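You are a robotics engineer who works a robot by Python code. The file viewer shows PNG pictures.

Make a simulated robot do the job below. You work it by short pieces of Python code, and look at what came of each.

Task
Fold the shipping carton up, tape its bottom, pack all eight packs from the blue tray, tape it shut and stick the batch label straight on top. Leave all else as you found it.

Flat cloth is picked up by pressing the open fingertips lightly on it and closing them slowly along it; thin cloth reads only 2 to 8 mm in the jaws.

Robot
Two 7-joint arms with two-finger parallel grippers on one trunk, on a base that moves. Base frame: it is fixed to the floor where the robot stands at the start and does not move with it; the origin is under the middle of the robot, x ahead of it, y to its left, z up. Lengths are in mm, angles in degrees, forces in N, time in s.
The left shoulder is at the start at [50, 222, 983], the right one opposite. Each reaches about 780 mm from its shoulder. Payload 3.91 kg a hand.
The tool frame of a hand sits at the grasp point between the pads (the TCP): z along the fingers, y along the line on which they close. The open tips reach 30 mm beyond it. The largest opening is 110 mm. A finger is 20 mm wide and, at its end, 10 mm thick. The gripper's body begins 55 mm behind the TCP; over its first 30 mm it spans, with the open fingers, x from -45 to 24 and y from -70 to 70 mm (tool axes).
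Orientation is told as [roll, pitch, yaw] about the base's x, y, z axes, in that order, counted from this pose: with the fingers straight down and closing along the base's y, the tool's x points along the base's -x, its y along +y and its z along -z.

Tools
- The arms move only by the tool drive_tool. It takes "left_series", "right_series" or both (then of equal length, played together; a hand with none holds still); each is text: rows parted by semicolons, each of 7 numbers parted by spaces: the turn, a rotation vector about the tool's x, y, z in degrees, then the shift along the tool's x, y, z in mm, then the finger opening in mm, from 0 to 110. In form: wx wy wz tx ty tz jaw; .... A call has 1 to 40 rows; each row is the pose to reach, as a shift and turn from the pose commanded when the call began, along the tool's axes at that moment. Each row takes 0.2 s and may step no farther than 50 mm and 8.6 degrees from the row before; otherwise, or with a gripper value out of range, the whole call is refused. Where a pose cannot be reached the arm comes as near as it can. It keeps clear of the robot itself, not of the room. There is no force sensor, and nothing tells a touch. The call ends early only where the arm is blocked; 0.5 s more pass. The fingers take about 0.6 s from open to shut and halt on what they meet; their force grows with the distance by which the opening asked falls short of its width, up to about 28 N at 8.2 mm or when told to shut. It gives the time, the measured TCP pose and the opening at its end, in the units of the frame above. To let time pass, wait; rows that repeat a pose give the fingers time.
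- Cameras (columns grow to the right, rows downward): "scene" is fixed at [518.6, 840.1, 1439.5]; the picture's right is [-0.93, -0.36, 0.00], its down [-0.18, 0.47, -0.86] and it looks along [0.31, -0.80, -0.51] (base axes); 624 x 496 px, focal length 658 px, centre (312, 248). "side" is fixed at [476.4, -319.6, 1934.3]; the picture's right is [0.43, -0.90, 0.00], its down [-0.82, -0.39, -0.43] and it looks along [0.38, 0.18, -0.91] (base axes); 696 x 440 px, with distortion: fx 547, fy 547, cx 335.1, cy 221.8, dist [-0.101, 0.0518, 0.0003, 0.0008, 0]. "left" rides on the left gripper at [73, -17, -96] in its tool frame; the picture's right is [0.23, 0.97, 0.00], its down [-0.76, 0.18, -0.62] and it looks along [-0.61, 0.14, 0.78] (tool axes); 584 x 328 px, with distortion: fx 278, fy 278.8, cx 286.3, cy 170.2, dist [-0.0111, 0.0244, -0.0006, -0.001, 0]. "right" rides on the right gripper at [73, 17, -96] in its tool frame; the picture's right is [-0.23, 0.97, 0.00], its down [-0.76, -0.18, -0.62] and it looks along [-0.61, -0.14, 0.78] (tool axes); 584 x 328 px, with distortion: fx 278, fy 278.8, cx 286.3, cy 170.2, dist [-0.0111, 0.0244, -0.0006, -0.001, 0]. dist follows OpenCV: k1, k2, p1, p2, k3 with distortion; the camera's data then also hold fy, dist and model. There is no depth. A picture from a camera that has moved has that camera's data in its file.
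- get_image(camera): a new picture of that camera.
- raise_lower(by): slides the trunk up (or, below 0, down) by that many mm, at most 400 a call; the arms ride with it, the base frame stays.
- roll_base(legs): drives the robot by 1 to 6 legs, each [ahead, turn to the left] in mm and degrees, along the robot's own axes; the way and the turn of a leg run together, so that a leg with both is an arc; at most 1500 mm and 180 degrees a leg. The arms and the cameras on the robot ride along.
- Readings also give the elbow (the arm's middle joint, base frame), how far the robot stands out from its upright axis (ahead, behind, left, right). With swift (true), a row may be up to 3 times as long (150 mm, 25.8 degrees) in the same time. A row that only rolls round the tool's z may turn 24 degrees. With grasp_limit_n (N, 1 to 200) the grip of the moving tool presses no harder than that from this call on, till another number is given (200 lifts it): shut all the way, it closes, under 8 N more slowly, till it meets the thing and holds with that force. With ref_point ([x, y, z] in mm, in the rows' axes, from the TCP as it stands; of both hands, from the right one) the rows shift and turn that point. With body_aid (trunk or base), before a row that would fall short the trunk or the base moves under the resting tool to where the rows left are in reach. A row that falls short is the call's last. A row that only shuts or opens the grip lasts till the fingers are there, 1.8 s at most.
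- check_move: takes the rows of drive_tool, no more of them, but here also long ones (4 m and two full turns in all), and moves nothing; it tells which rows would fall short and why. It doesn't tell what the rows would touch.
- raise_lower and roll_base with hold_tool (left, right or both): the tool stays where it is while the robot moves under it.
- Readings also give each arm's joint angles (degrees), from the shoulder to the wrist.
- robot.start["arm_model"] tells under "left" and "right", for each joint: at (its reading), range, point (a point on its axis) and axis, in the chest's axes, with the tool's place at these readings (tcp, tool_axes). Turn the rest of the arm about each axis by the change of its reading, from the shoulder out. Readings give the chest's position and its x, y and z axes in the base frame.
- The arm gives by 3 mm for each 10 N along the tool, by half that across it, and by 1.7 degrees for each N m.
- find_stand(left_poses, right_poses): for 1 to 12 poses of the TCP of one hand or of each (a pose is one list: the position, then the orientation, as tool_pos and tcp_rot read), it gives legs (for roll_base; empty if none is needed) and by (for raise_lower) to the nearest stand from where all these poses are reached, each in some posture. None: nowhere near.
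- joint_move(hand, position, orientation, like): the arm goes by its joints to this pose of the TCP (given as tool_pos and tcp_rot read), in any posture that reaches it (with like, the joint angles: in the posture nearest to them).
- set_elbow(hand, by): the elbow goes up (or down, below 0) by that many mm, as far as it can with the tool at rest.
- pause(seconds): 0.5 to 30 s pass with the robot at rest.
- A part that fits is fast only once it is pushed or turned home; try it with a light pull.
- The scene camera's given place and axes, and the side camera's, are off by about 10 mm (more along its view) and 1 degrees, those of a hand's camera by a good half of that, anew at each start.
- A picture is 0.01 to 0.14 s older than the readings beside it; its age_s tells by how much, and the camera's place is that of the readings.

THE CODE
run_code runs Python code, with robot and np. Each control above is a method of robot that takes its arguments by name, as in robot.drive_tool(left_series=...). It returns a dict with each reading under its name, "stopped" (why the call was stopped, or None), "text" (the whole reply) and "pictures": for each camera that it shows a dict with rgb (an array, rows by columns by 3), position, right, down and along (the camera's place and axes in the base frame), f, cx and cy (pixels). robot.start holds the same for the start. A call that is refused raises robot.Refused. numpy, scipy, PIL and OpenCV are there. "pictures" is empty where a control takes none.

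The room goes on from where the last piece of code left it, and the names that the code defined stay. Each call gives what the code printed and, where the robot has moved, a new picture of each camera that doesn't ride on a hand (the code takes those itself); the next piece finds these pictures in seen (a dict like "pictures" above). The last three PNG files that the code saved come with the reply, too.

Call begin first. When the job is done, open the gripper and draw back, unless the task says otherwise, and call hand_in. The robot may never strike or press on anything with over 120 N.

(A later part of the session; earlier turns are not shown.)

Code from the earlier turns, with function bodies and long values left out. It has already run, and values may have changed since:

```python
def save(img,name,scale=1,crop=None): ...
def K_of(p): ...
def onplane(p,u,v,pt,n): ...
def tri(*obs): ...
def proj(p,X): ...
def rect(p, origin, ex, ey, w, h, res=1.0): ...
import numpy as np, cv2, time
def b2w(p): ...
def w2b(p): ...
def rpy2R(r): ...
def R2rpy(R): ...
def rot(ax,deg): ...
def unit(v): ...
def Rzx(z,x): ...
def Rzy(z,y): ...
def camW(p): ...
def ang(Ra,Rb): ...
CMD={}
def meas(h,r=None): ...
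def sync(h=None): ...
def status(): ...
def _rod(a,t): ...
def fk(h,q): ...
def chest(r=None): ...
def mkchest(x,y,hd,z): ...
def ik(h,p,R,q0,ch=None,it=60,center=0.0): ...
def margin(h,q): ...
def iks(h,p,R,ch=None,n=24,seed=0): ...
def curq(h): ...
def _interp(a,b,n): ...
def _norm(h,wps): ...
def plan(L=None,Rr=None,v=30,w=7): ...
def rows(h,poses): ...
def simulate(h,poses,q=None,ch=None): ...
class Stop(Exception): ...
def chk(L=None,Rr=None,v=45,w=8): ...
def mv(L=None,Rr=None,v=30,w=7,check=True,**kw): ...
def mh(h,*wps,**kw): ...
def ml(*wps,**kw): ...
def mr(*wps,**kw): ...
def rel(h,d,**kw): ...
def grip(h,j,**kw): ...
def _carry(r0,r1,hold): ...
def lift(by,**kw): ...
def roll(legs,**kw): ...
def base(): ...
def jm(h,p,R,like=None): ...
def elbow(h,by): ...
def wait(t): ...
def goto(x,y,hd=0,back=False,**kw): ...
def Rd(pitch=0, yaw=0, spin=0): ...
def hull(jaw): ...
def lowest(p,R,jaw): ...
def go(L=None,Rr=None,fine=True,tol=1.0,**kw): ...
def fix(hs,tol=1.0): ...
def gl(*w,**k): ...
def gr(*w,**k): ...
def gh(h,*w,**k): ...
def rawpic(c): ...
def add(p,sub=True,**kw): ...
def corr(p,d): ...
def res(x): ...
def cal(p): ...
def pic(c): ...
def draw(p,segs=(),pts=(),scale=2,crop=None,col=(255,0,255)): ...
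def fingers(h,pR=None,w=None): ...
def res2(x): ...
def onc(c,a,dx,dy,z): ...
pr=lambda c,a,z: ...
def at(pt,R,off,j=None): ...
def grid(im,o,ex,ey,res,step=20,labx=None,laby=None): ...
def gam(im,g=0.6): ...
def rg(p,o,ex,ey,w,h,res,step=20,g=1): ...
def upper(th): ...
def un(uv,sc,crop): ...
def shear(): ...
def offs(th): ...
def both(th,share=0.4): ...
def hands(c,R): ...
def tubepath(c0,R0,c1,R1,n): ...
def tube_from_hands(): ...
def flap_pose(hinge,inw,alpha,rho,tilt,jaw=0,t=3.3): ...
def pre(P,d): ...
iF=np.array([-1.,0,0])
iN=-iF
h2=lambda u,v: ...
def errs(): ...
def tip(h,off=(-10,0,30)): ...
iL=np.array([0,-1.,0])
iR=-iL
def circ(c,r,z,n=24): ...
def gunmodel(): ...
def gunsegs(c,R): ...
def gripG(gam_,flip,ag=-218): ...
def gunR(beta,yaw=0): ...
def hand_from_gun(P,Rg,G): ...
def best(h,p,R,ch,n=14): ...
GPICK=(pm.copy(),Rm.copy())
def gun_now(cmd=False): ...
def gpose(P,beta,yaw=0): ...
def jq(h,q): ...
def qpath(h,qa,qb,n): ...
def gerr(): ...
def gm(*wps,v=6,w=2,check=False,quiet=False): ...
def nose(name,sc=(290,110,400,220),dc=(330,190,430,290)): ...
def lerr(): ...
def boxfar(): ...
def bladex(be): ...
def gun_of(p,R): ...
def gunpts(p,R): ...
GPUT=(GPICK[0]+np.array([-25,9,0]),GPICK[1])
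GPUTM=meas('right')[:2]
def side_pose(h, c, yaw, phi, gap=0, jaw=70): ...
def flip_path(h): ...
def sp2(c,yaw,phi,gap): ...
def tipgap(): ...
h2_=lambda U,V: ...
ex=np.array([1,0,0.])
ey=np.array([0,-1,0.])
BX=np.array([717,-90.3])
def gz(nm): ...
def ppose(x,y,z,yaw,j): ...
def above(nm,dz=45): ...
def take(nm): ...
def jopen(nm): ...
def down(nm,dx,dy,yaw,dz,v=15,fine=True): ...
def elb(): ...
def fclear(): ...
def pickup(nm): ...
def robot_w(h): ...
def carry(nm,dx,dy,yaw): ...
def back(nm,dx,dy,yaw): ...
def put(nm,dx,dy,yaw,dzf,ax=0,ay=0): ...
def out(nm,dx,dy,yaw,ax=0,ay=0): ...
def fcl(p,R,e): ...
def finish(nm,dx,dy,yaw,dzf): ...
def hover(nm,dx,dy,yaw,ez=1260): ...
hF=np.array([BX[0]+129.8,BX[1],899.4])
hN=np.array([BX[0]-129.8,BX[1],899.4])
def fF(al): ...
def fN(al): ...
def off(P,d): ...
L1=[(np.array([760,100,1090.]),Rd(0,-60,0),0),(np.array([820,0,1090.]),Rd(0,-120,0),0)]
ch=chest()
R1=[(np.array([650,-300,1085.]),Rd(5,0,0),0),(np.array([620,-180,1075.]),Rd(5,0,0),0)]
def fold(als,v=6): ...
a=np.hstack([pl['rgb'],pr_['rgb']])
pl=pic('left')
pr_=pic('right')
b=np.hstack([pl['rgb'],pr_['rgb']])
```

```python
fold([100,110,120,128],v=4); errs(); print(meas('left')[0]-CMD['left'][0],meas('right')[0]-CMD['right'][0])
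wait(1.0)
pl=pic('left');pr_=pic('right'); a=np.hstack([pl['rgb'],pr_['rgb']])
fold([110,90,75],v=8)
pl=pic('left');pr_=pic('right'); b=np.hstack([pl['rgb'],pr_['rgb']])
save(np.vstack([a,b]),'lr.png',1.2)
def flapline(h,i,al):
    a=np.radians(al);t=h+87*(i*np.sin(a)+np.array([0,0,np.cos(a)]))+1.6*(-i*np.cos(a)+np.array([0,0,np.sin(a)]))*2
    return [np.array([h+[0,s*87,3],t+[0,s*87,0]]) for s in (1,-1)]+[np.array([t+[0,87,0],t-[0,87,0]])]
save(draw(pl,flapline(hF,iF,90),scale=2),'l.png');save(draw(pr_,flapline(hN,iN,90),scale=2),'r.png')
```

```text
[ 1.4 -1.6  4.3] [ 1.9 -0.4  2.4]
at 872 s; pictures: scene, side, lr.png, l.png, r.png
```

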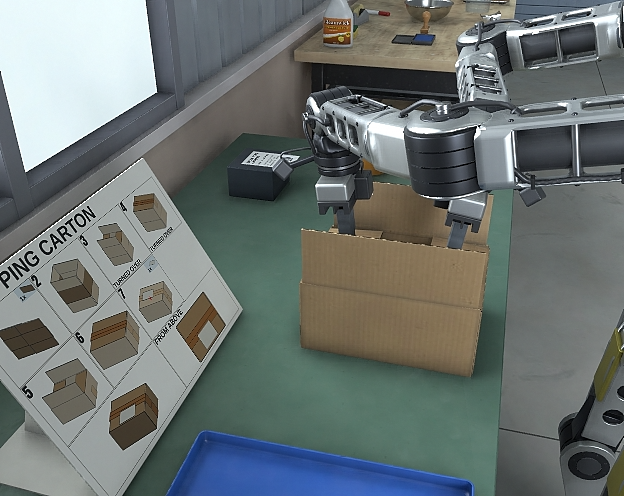

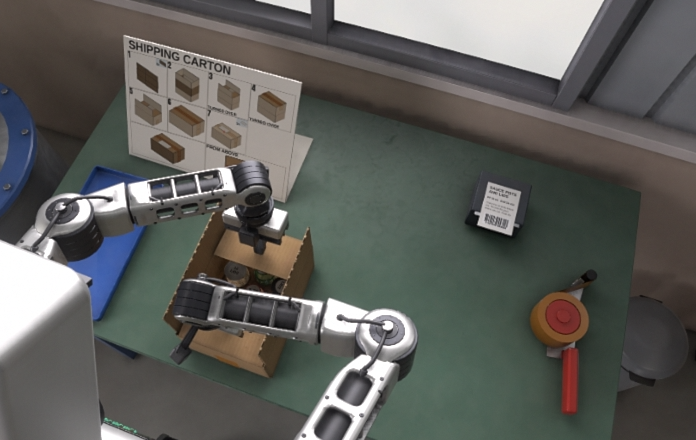

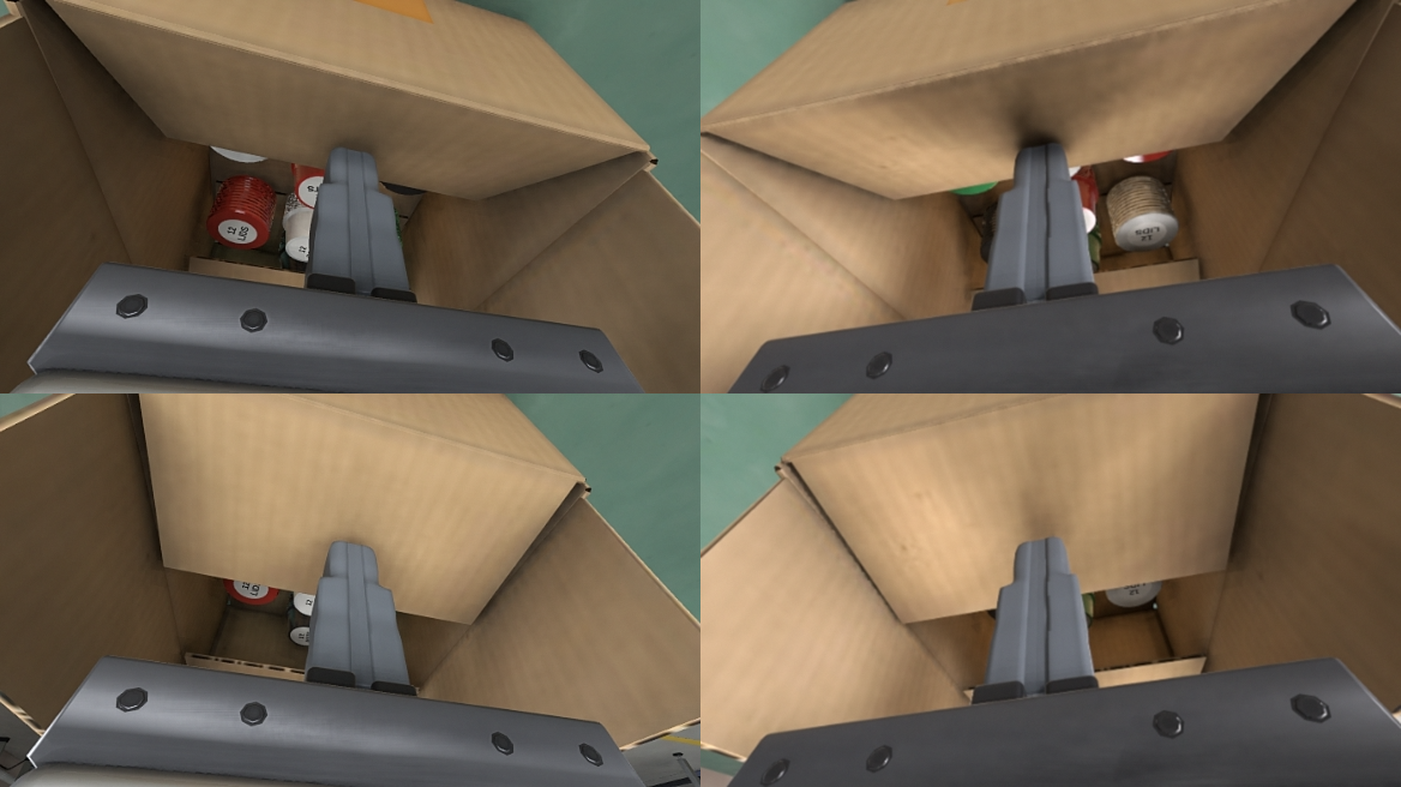

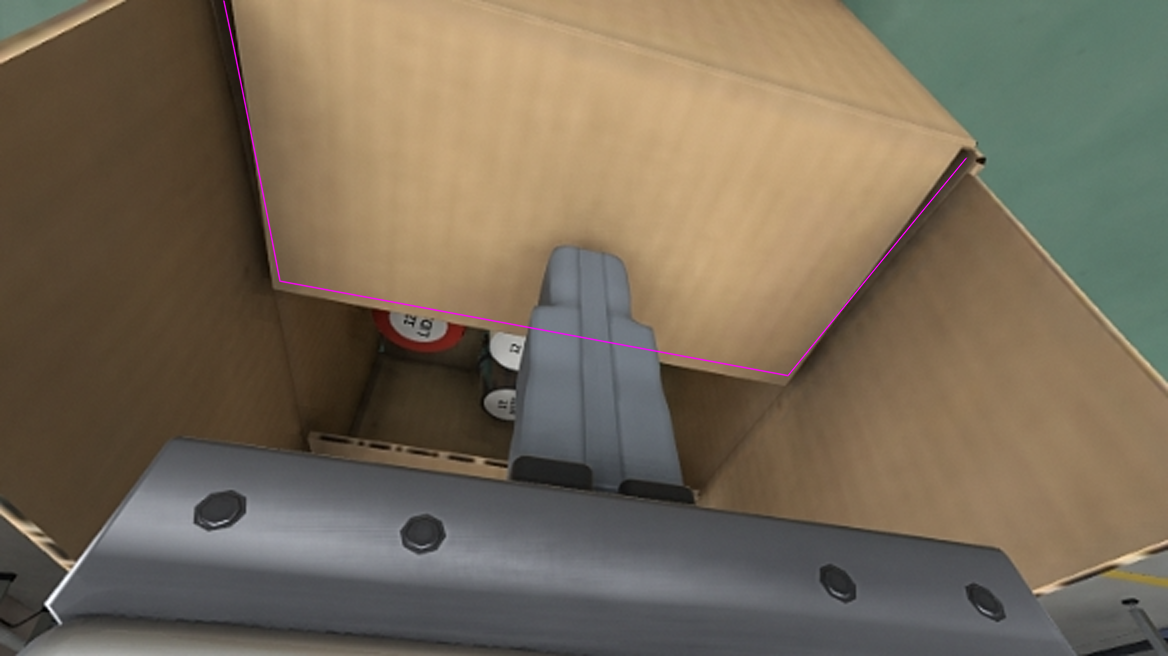

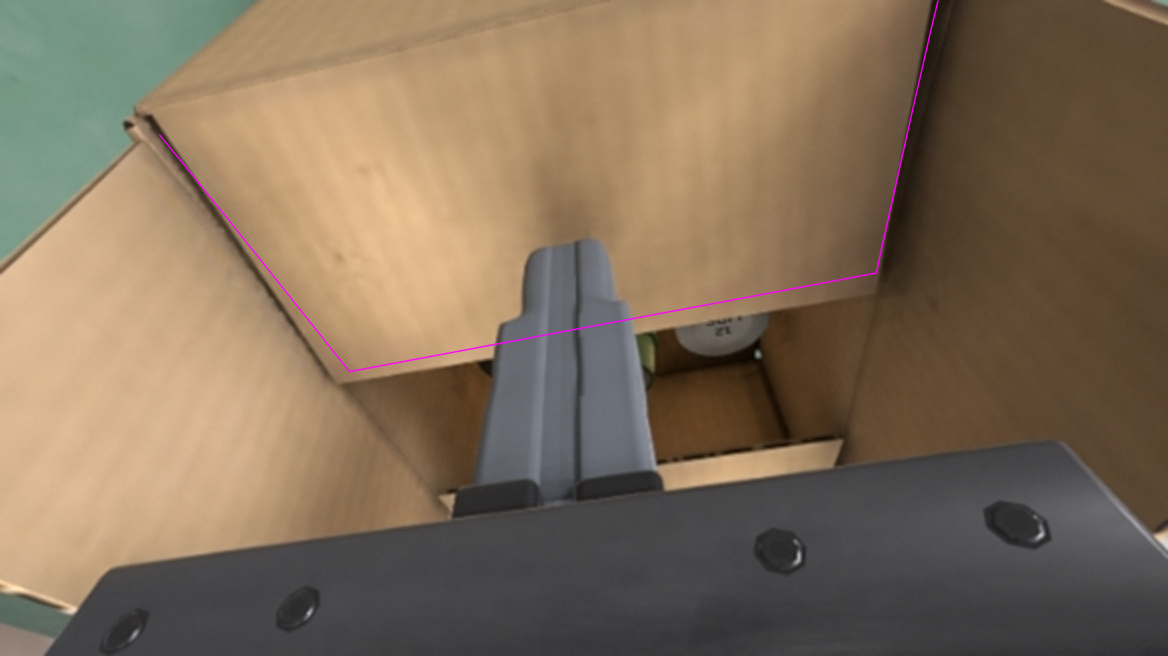

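```python
fold([95,110,122,132],v=5); print(meas('left')[0]-CMD['left'][0],meas('right')[0]-CMD['right'][0])
wait(0.6)
fold([110,90,75],v=8)
pl=pic('left');pr_=pic('right')
save(draw(pl,flapline(hF,iF,90),scale=2),'l.png');save(draw(pr_,flapline(hN,iN,90),scale=2),'r.png')
go(L=[off(fF(75),[0,0,125])],Rr=[off(fN(75),[0,0,125])],fine=False)
status()
```

```text
[-1.4 -1.6  0.6] [ 1.2 -1.1  2.2]
left p [ 799.5  -90.  1072.6] z [-0.14, 0.0, -0.99] x [0.99, -0.0, -0.14] w 0.1 err [ 1.5  0.3 -0.4] 0.2 q [91.9, 5.6, -87.6, 62.6, 97.1, -97.4, -122.4] elb [ 652.5  140.5 1246.2]
right p [ 636.1  -91.8 1073.5] z [0.14, 0.0, -0.99] x [-0.99, 0.0, -0.14] w 0.1 err [ 0.1 -1.5  0.5] 0.2 q [88.3, 16.1, -83.0, 117.2, 83.5, -97.9, 100.2] elb [ 644.5 -377.4 1228.8]
t 878.9 base [303.1 -90.1] -0.1 chest z 1236.2 stopped None
at 879 s; pictures: scene, side, l.png, r.png
```

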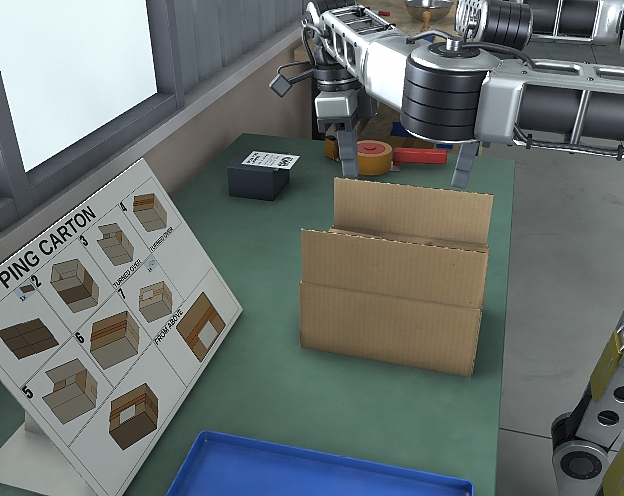

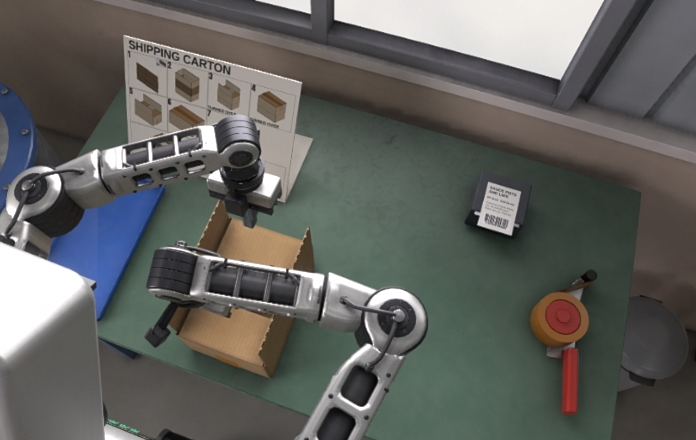

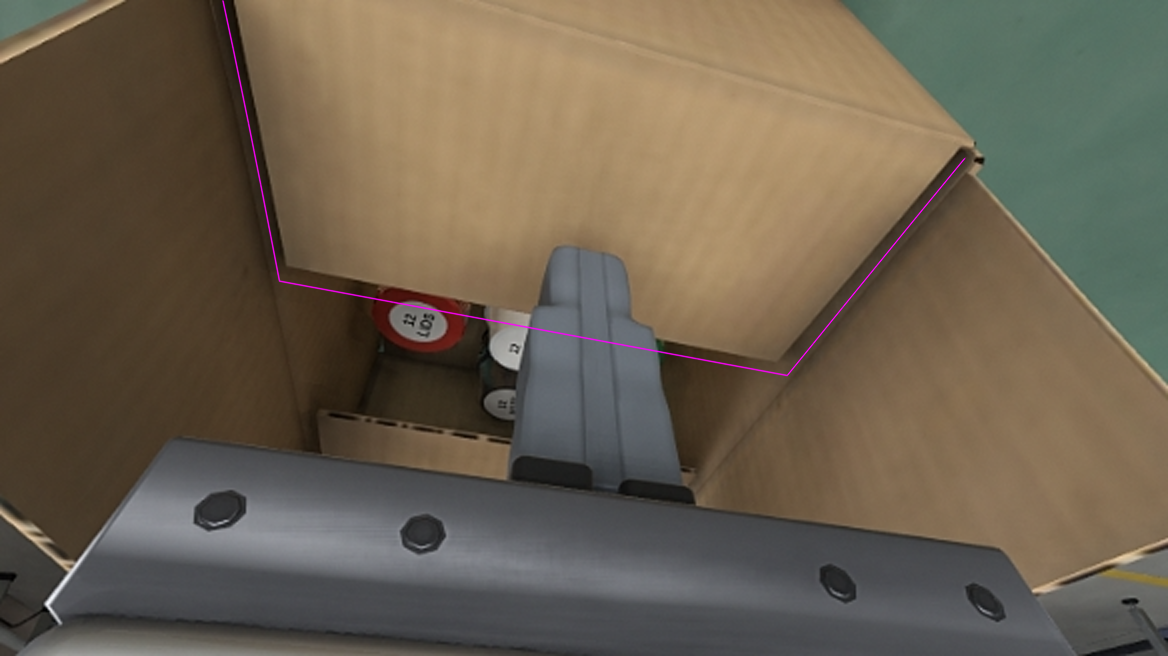

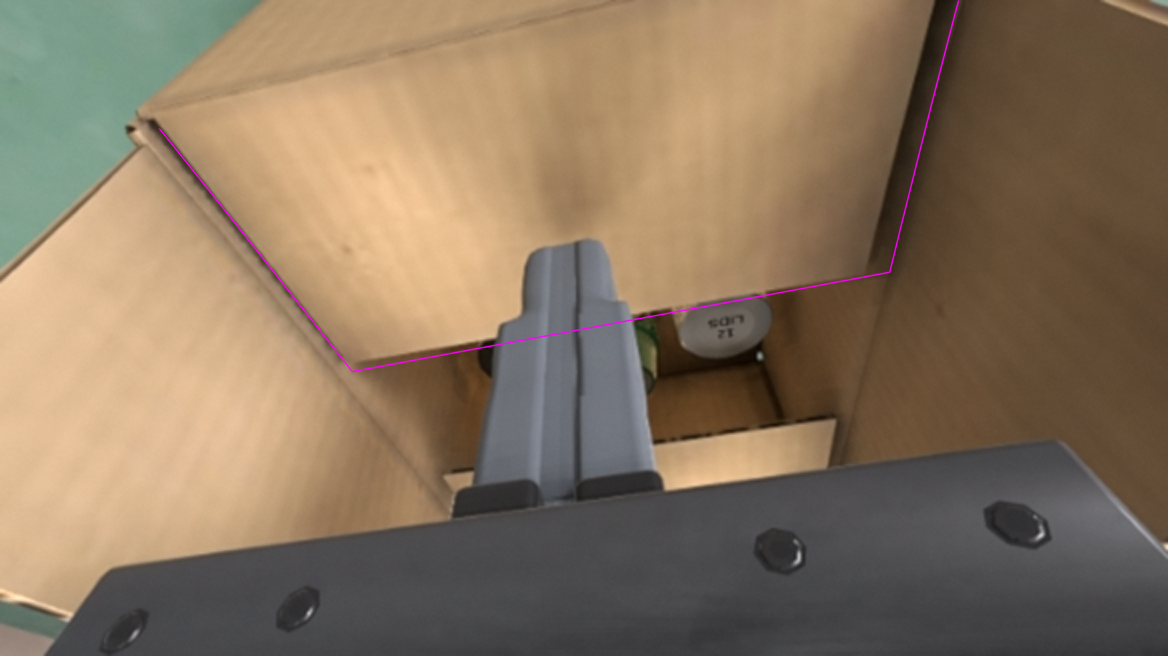

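```python
hL=np.array([BX[0],BX[1]+89.3,902.9]);hR=np.array([BX[0],BX[1]-89.3,902.9])
def fL(al): return flap_pose(hL,iL,al,58,28)
def fR(al): return flap_pose(hR,iR,al,58,28)
go(L=[off(fL(0),[0,20,90])],Rr=[off(fR(0),[0,-20,90])],fine=False)
lift(-60+0) if False else None
go(L=[off(fL(0),[0,8,0])],Rr=[off(fR(0),[0,-8,0])],v=15)
status()
pl=pic('left');pr_=pic('right')
save(np.hstack([pl['rgb'],pr_['rgb']]),'lr.png',1.3)
```

```text
left p [717.   32.  981.5] z [-0.0, -0.47, -0.88] x [0.0, 0.88, -0.47] w 0.1 err [-0.  -1.2 -1.2] 0.2 q [71.8, 51.6, -84.8, 108.5, 93.4, -62.0, -38.1] elb [ 543.9  350.6 1181. ]
right p [ 717.5 -216.2  984.1] z [-0.0, 0.47, -0.88] x [-0.0, -0.88, -0.47] w 0.1 err [ 0.5 -2.4  1.4] 0.1 q [66.2, 51.0, -77.3, 108.4, 91.1, -66.1, -37.9] elb [ 539.2 -530.9 1164.8]
t 885.6 base [303.1 -90.1] -0.1 chest z 1240.1 stopped None
at 886 s; pictures: scene, side, lr.png
```

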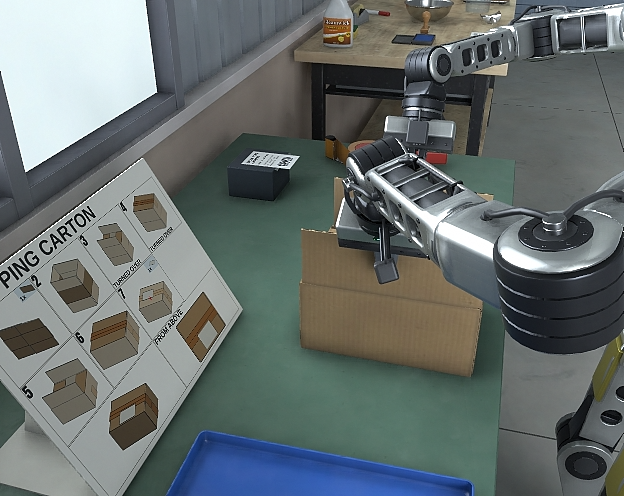

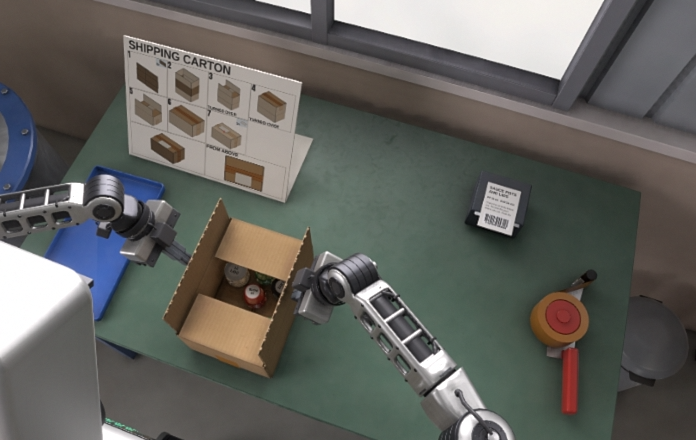

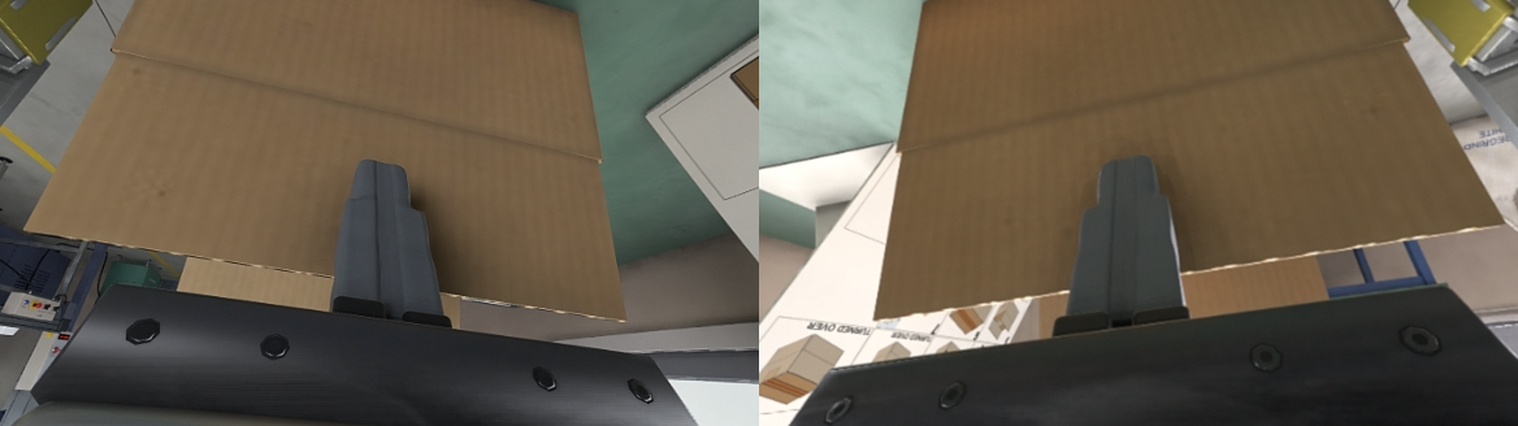

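```python
def foldL(als,v=6): 
    mv(L=[fL(a) for a in als],Rr=[fR(a) for a in als],v=v,w=3)
    print(als[-1],np.round(meas('left')[0]-CMD['left'][0],1),np.round(meas('right')[0]-CMD['right'][0],1))
for als in ([0,10,20],[30,40],[50,60],[70],[80]):
    foldL(als)
    if max(np.linalg.norm(meas(h)[0]-CMD[h][0]) for h in ('left','right'))>7: break
pl=pic('left');pr_=pic('right')
save(np.hstack([pl['rgb'],pr_['rgb']]),'lr.png',1.3)
```

```text
20 [-1.1  3.  -2.1] [-0.2 -4.2  1.1]
40 [-0.4  3.2 -0.6] [ 0.9 -4.2  4.2]
60 [0.4 2.  0. ] [ 0.9 -4.1  3.3]
70 [-1.5  3.8  1.2] [ 0.1 -3.2  2.9]
80 [0.3 3.5 2. ] [ 2.  -4.   4.2]
at 891 s; pictures: scene, side, lr.png
```

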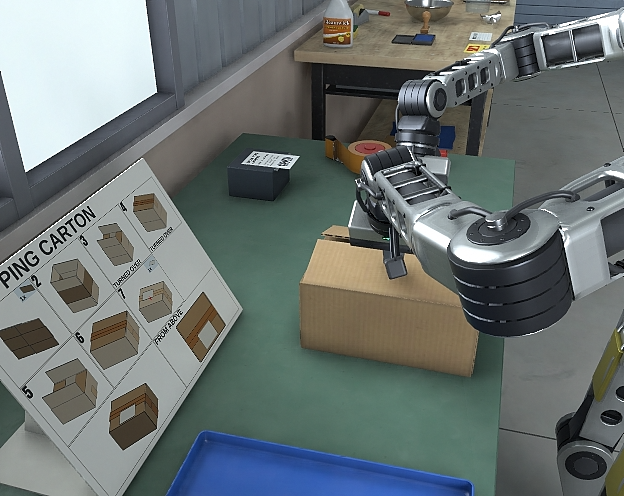

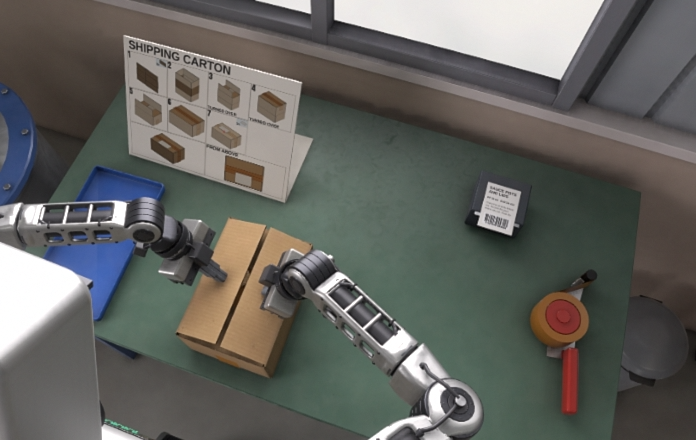

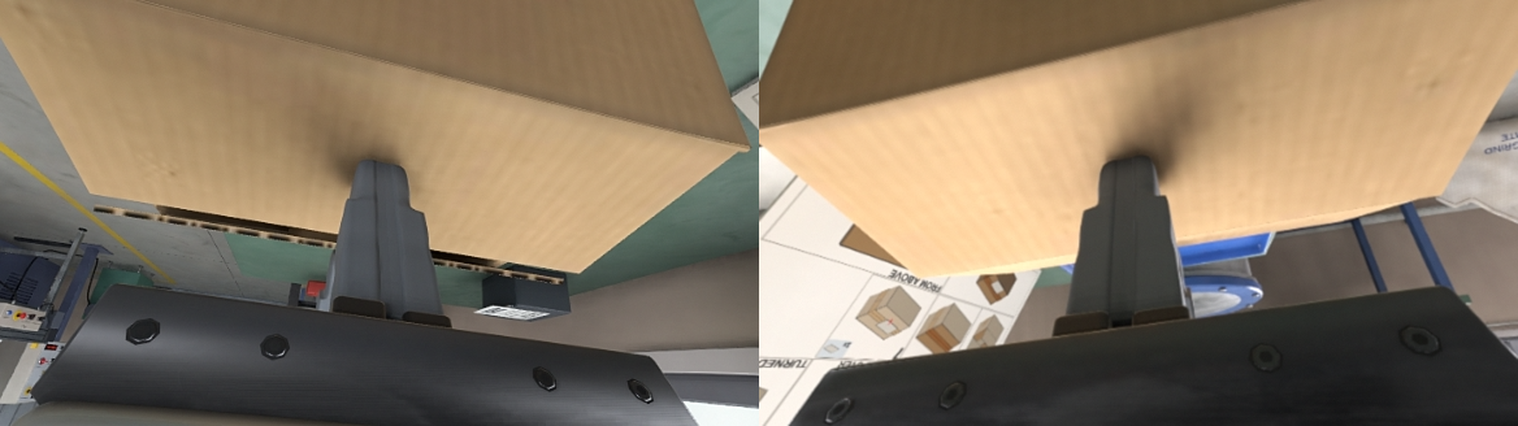

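```python
for als in ([86],[92],[96],[99]):
    foldL(als,v=3)
    if max(np.linalg.norm(meas(h)[0]-CMD[h][0]) for h in ('left','right'))>9: break
ps=pic('side'); pc=pic('scene'); pl=pic('left');pr_=pic('right')
save(np.hstack([pl['rgb'],pr_['rgb']]),'lr.png',1.3)
save(rg(ps,np.array([560,35,904.5]),ex,ey,320,250,0.35),'d.png')
status()
```

```text
86 [0.1 0.8 1.8] [ 0.4 -4.8  4.9]
92 [-1.2  2.6  2.7] [ 0.9 -3.5  4.4]
96 [0.7 2.2 3.2] [ 0.9 -4.7  4.5]
99 [0.6 2.7 5.2] [ 1.6 -3.7  5. ]
left p [717.6 -35.1 936. ] z [0.01, -0.47, -0.88] x [0.0, 0.88, -0.47] w 0.1 err [0.6 2.7 5.2] 0.4 q [67.5, 38.9, -87.7, 103.0, 83.2, -57.5, -29.4] elb [ 579.2  302.1 1146.6]
right p [ 718.6 -146.5  935.8] z [0.01, 0.46, -0.89] x [-0.0, -0.89, -0.46] w 0.1 err [ 1.6 -3.7  5. ] 0.7 q [62.4, 38.6, -81.1, 102.9, 80.5, -61.7, -30.3] elb [ 574.  -482.7 1132. ]
t 894.2 base [303.2 -90. ] -0.1 chest z 1240.3 stopped None
at 894 s; pictures: scene, side, lr.png, d.png
```

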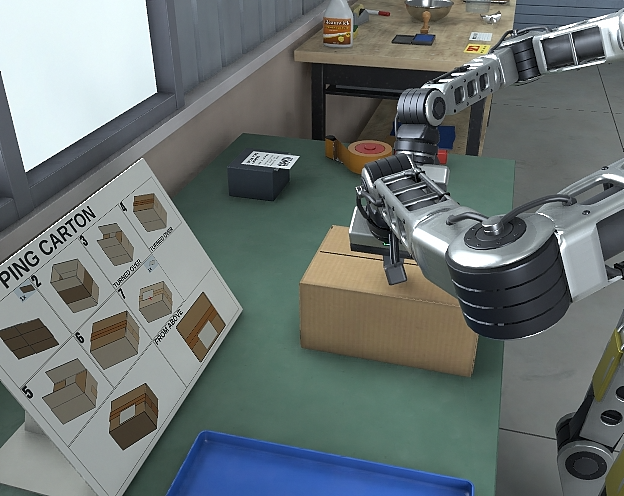

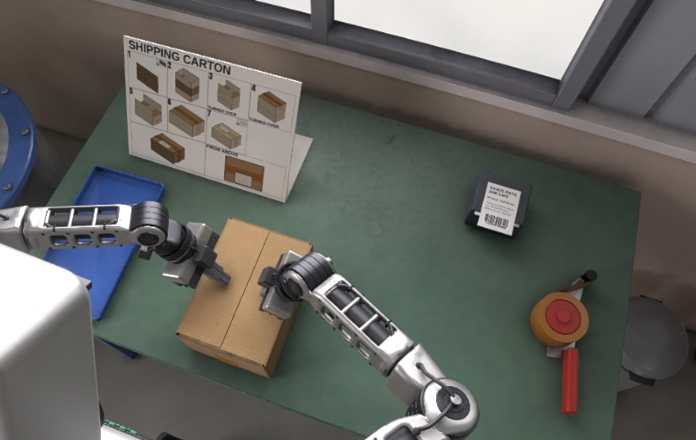

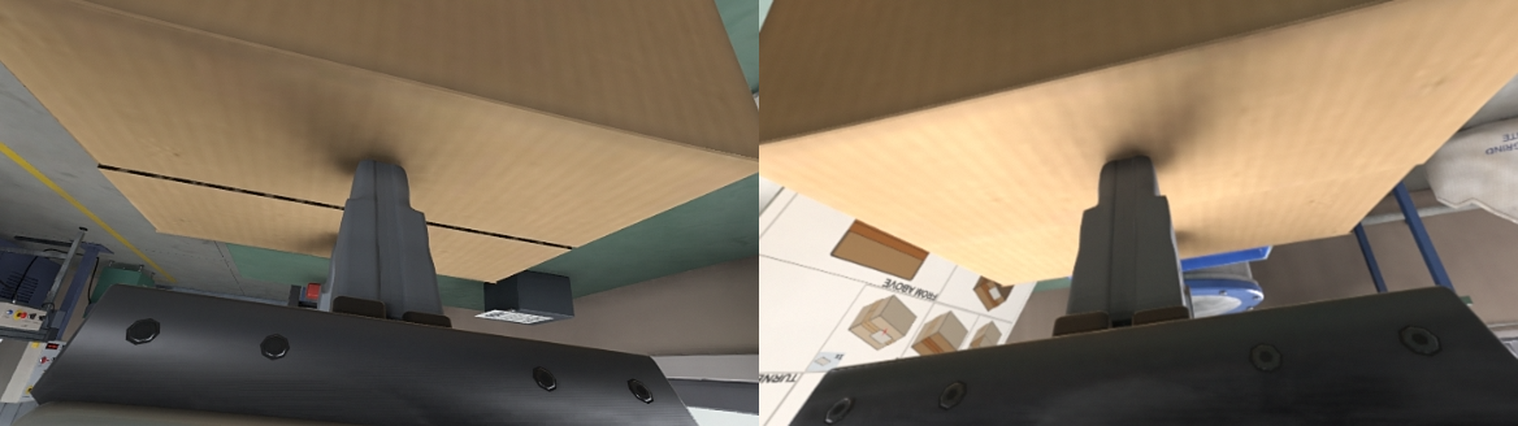

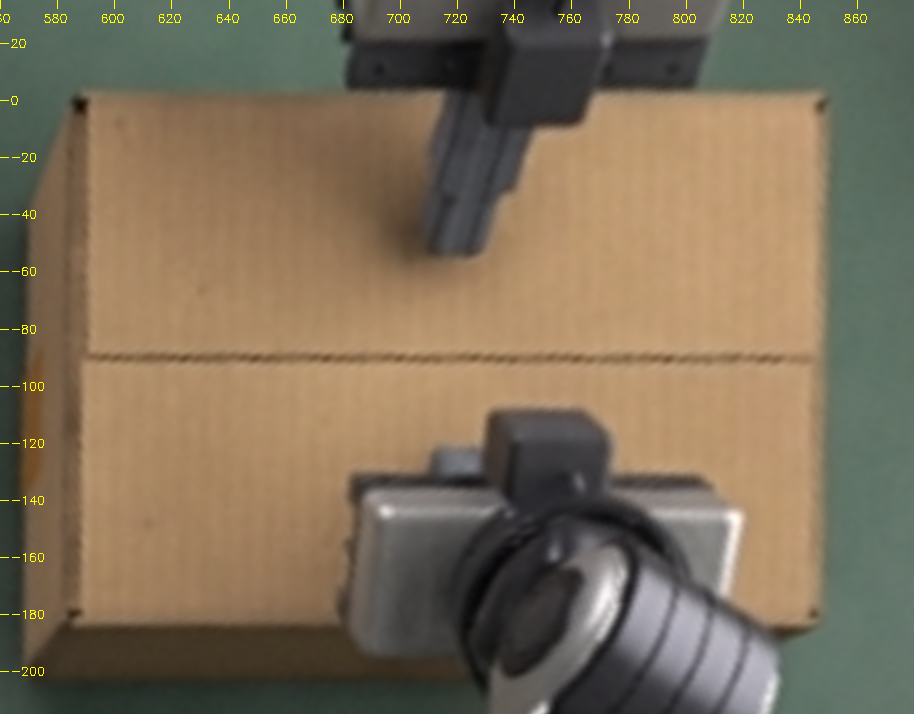

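```python
foldL([88,75,60],v=5)
go(L=[off(fL(60),[0,40,60]),(np.array([680,140,1060.]),Rd(15,-40,0),0)],Rr=[off(fR(60),[0,-40,60]),(np.array([680,-400,1040.]),Rd(25,40,0),44)],fine=False)
go(L=[(np.array([680,140,1060.]),Rd(15,0,0),50)],Rr=[(np.array([690,-560,1020.]),GPICK[1],44)],fine=False)
status()
ps=pic('side'); pc=pic('scene'); save(pc['rgb'],'s.png',3,(270,150,520,400))
for xb in [303,322]:
  for zc in [1050,1100,1150]:
    ch=mkchest(xb,-90,0,zc)
    for dz in [0,100]:
        r=ik('right',GPUT[0]+[0,0,dz],GPUT[1],np.array(curq('right')),ch); print(xb,zc,dz,np.round(r[0]),round(r[1],1),np.round(r[2]))
```

```text
60 [-1.  -0.9 -0.5] [ 1.1 -2.7  0.2]
left p [ 681.4  141.  1059.6] z [0.26, -0.0, -0.97] x [-0.97, 0.0, -0.26] w 50.1 err [ 1.4  1.  -0.4] 0.2 q [85.1, 65.5, -82.8, 131.1, 76.6, -87.2, 65.4] elb [ 495.7  392.4 1229.3]
right p [ 688.3 -562.6 1020.3] z [0.71, 0.1, -0.7] x [-0.69, -0.09, -0.71] w 43.5 err [-1.7 -2.6  0.3] 0.4 q [59.2, 107.7, -83.5, 116.1, 85.0, -19.9, 4.0] elb [ 296.4 -601.3 1274.5]
t 900.7 base [303.1 -90.1] -0.1 chest z 1235.8 stopped None
303 1050 0 [ 70.  78. -90.  42. 144. -48. -67.] 0.2 [ 432. -599. 1022.]
303 1050 100 [ 76.  82. -72.  48. 119. -60. -51.] 0.0 [ 415. -604. 1041.]
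303 1100 0 [ 65.  72. -96.  34. 160. -46. -78.] 0.2 [ 454. -588. 1051.]
303 1100 100 [ 74.  81. -82.  46. 131. -53. -58.] 0.1 [ 419. -603. 1084.]
303 1150 0 [ 54.  57. -84.   8. 162. -55. -87.] 0.6 [ 500. -551. 1047.]
303 1150 100 [ 70.  78. -90.  42. 144. -48. -67.] 0.2 [ 432. -599. 1122.]
322 1050 0 [ 72.  82. -94.  48. 146. -46. -67.] 0.1 [ 430. -604. 1030.]
322 1050 100 [ 75.  86. -74.  53. 122. -58. -51.] 0.0 [ 412. -608. 1045.]
322 1100 0 [  67.   76. -101.   41.  163.  -43.  -79.] 0.1 [ 452. -597. 1062.]
322 1100 100 [ 74.  85. -84.  52. 133. -51. -58.] 0.0 [ 416. -607. 1089.]
322 1150 0 [ 49.  68. -80.  27. 161. -47. -85.] 0.2 [ 474. -580. 1067.]
322 1150 100 [ 72.  82. -94.  48. 146. -46. -67.] 0.1 [ 430. -604. 1130.]
at 901 s; pictures: scene, side, s.png
```

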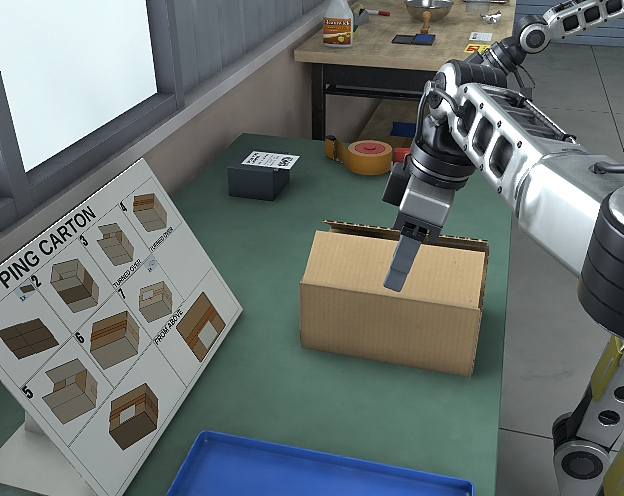

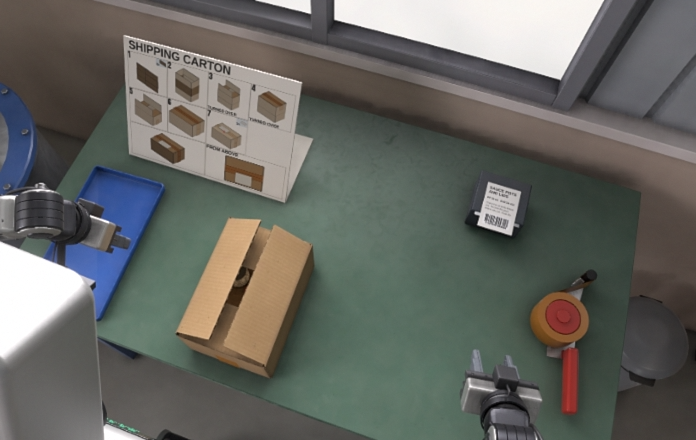

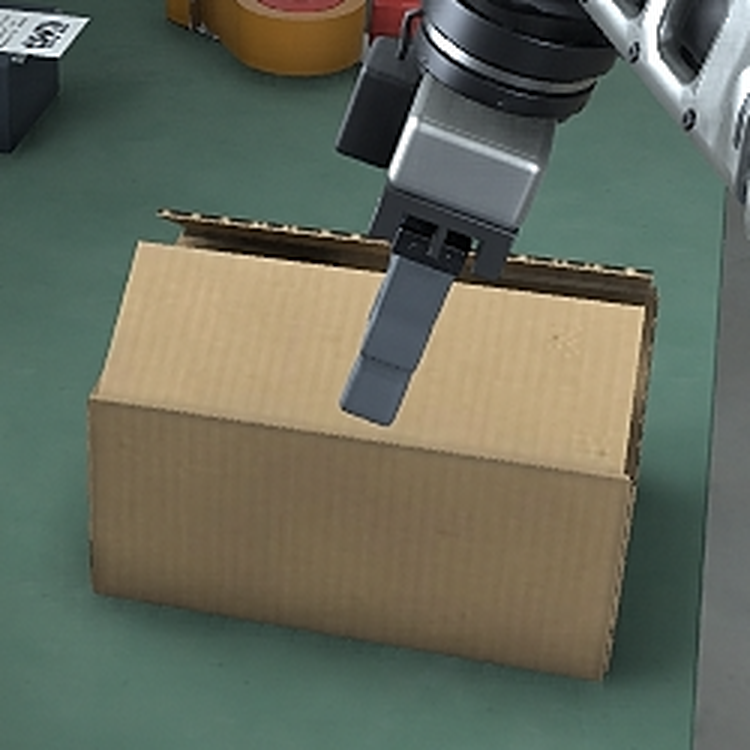

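```python
roll([[-200,0],[0,60],[-243,0],[0,-60]])
print(base())
b=base()
goto(316,-300,0)
status()
```

```text
[ -18.9 -300.5   -0.6]
left p [ 699.1  -68.6 1060. ] z [0.26, 0.0, -0.97] x [-0.97, -0.0, -0.26] w 50.1 err [0. 0. 0.] 0.0 q [85.0, 65.4, -82.7, 131.1, 76.6, -87.2, 65.4] elb [ 512.3  182.8 1226. ]
right p [ 711.2 -770.4 1020.1] z [0.71, 0.11, -0.7] x [-0.69, -0.1, -0.71] w 43.5 err [0. 0. 0.] 0.0 q [59.1, 107.7, -83.4, 116.0, 85.3, -19.9, 3.7] elb [ 316.  -816.9 1272.8]
t 911.9 base [ 322.2 -302.8] 0.4 chest z 1235.3 stopped None
at 912 s; pictures: scene, side
```

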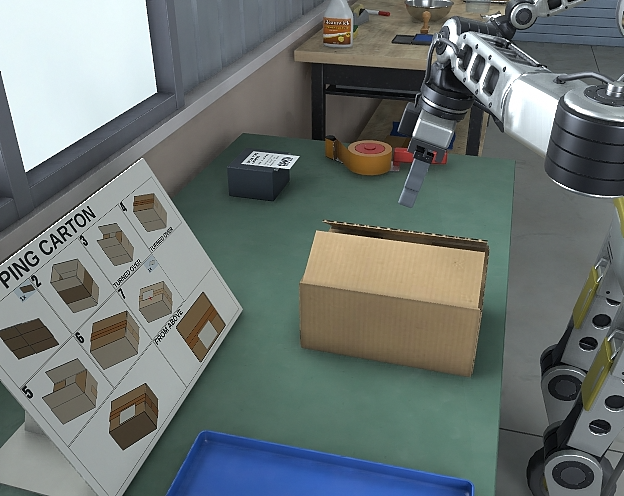

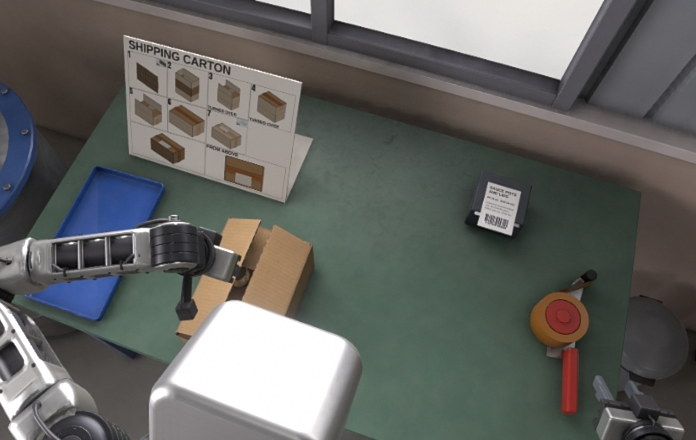

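```python
gl((np.array([700,-60,1120.]),Rd(25,0,0),50),fine=False)
lift(-65)
gr((GPUT[0]+[-30,0,80],GPUT[1],44))
gr((GPUT[0]+[-10,0,35],GPUT[1],44),v=12)
status()
pr_=pic('right'); save(draw(pr_,gunsegs(np.array([999.3,-765,809.]),rot('z',7.7)),scale=2),'r.png')
ps=pic('side'); save(draw(ps,gunsegs(np.array([999.3,-765,809.]),rot('z',7.7)),scale=4,crop=(500,210,680,400)),'d.png')
print(GPUTM)
```

```text
left p [ 699.1  -57.2 1054.9] z [0.42, 0.0, -0.91] x [-0.91, -0.0, -0.42] w 50.1 err [-1.3  0.2 -1.6] 0.1 q [92.6, 70.1, -78.2, 136.0, 78.3, -88.9, 65.2] elb [ 488.8  193.8 1178.3]
right p [ 765.  -763.9  849.2] z [0.71, 0.09, -0.7] x [-0.7, -0.09, -0.71] w 43.5 err [0.1 0.1 1. ] 0.5 q [52.7, 88.2, -89.0, 99.5, 54.3, -10.4, 32.0] elb [ 400.6 -820.3 1150.6]
t 917.6 base [ 322.7 -302.9] 0.4 chest z 1168.4 stopped None
(array([ 775.3, -762.3,  812.3]), array([[-0.7, -0.1,  0.7],
       [-0.1,  1. ,  0.1],
       [-0.7,  0. , -0.7]]))
at 918 s; pictures: scene, side, r.png, d.png
```

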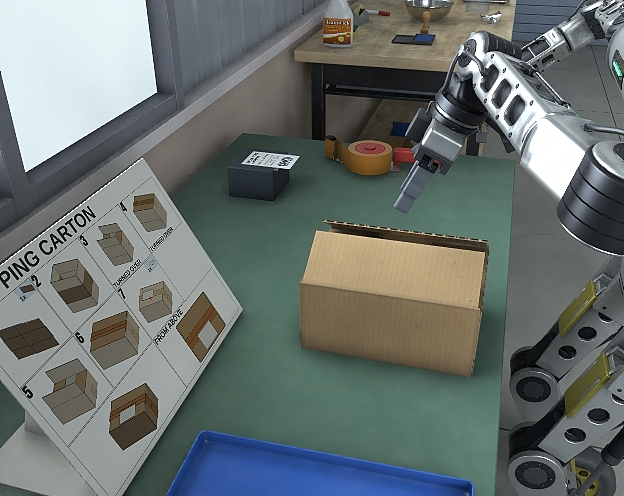

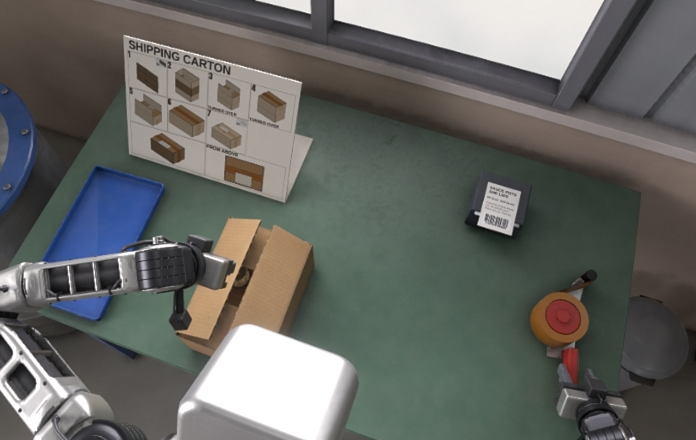

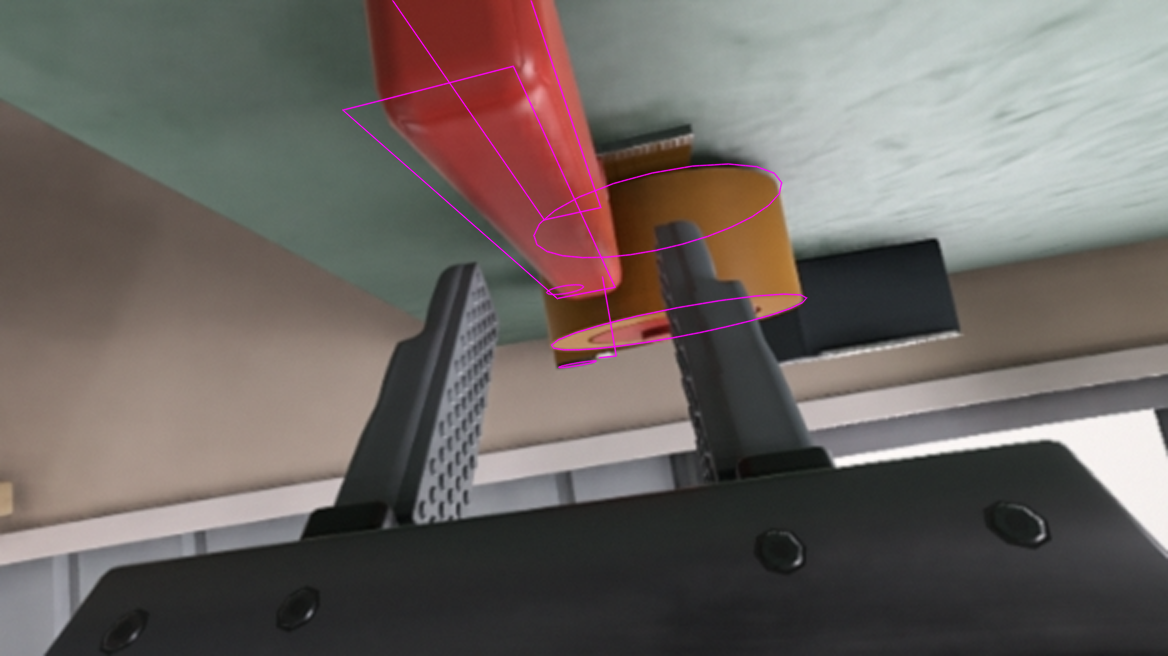

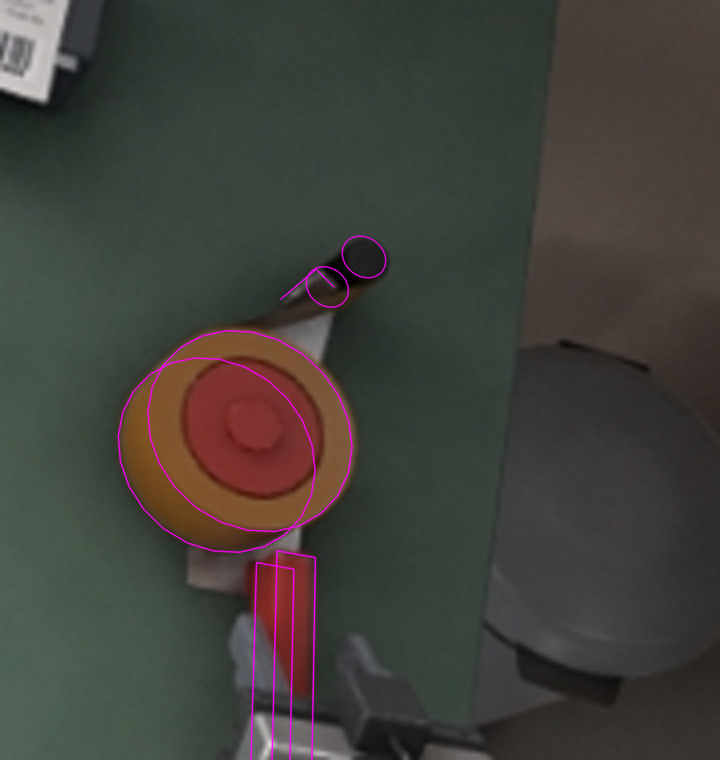

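```python
GT=np.array([775.0,-762.8,811.8])
gr((GT+[-2,0,8],GPUT[1],44),v=8)
gr((GT,GPUT[1],44),v=4); print(meas('right')[0])
grip('right',0,grasp_limit_n=200); status()
GP2=meas('right')[:2]
p0=pic('right')
mr((GT+[0,0,25],GPUT[1],0),v=6,check=False)
mr((GT+[0,0,90],GPUT[1],0),v=15,check=False)
status()
P,Rg=gun_now(); print(P)
p1=pic('right'); save(draw(p1,gunsegs(P,Rg),scale=2),'r.png')
ps=pic('side'); save(draw(ps,gunsegs(P,Rg),scale=4,crop=(510,210,690,400)),'d.png')
```

```text
[ 774.7 -762.2  811.1]
left p [ 699.2  -57.2 1054.8] z [0.42, 0.0, -0.91] x [-0.91, -0.0, -0.42] w 50.1 err [-1.2  0.2 -1.7] 0.1 q [92.6, 70.1, -78.2, 136.0, 78.3, -88.9, 65.2] elb [ 488.8  193.8 1178.3]
right p [ 774.2 -761.9  810.8] z [0.7, 0.1, -0.7] x [-0.7, -0.09, -0.71] w 21.8 err [-0.8  0.9 -1. ] 0.2 q [46.4, 82.3, -86.2, 93.1, 43.6, -7.7, 41.6] elb [ 419.4 -814.2 1127.7]
t 921.5 base [ 322.7 -302.9] 0.4 chest z 1168.5 stopped None
left p [ 699.4  -57.5 1054.8] z [0.42, 0.0, -0.91] x [-0.91, -0.0, -0.42] w 50.1 err [-0.9 -0.1 -1.7] 0.1 q [92.6, 70.1, -78.2, 136.0, 78.3, -88.9, 65.2] elb [ 488.8  193.8 1178.3]
right p [ 774.2 -763.1  901.2] z [0.7, 0.09, -0.7] x [-0.7, -0.09, -0.71] w 21.8 err [-0.8 -0.3 -0.6] 0.3 q [57.3, 92.0, -84.3, 103.8, 71.1, -18.9, 16.6] elb [ 385.7 -819.8 1163.4]
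t 925.9 base [ 322.7 -302.9] 0.4 chest z 1168.4 stopped None
[ 998.2 -764.9  899.9]
at 926 s; pictures: scene, side, r.png, d.png
```

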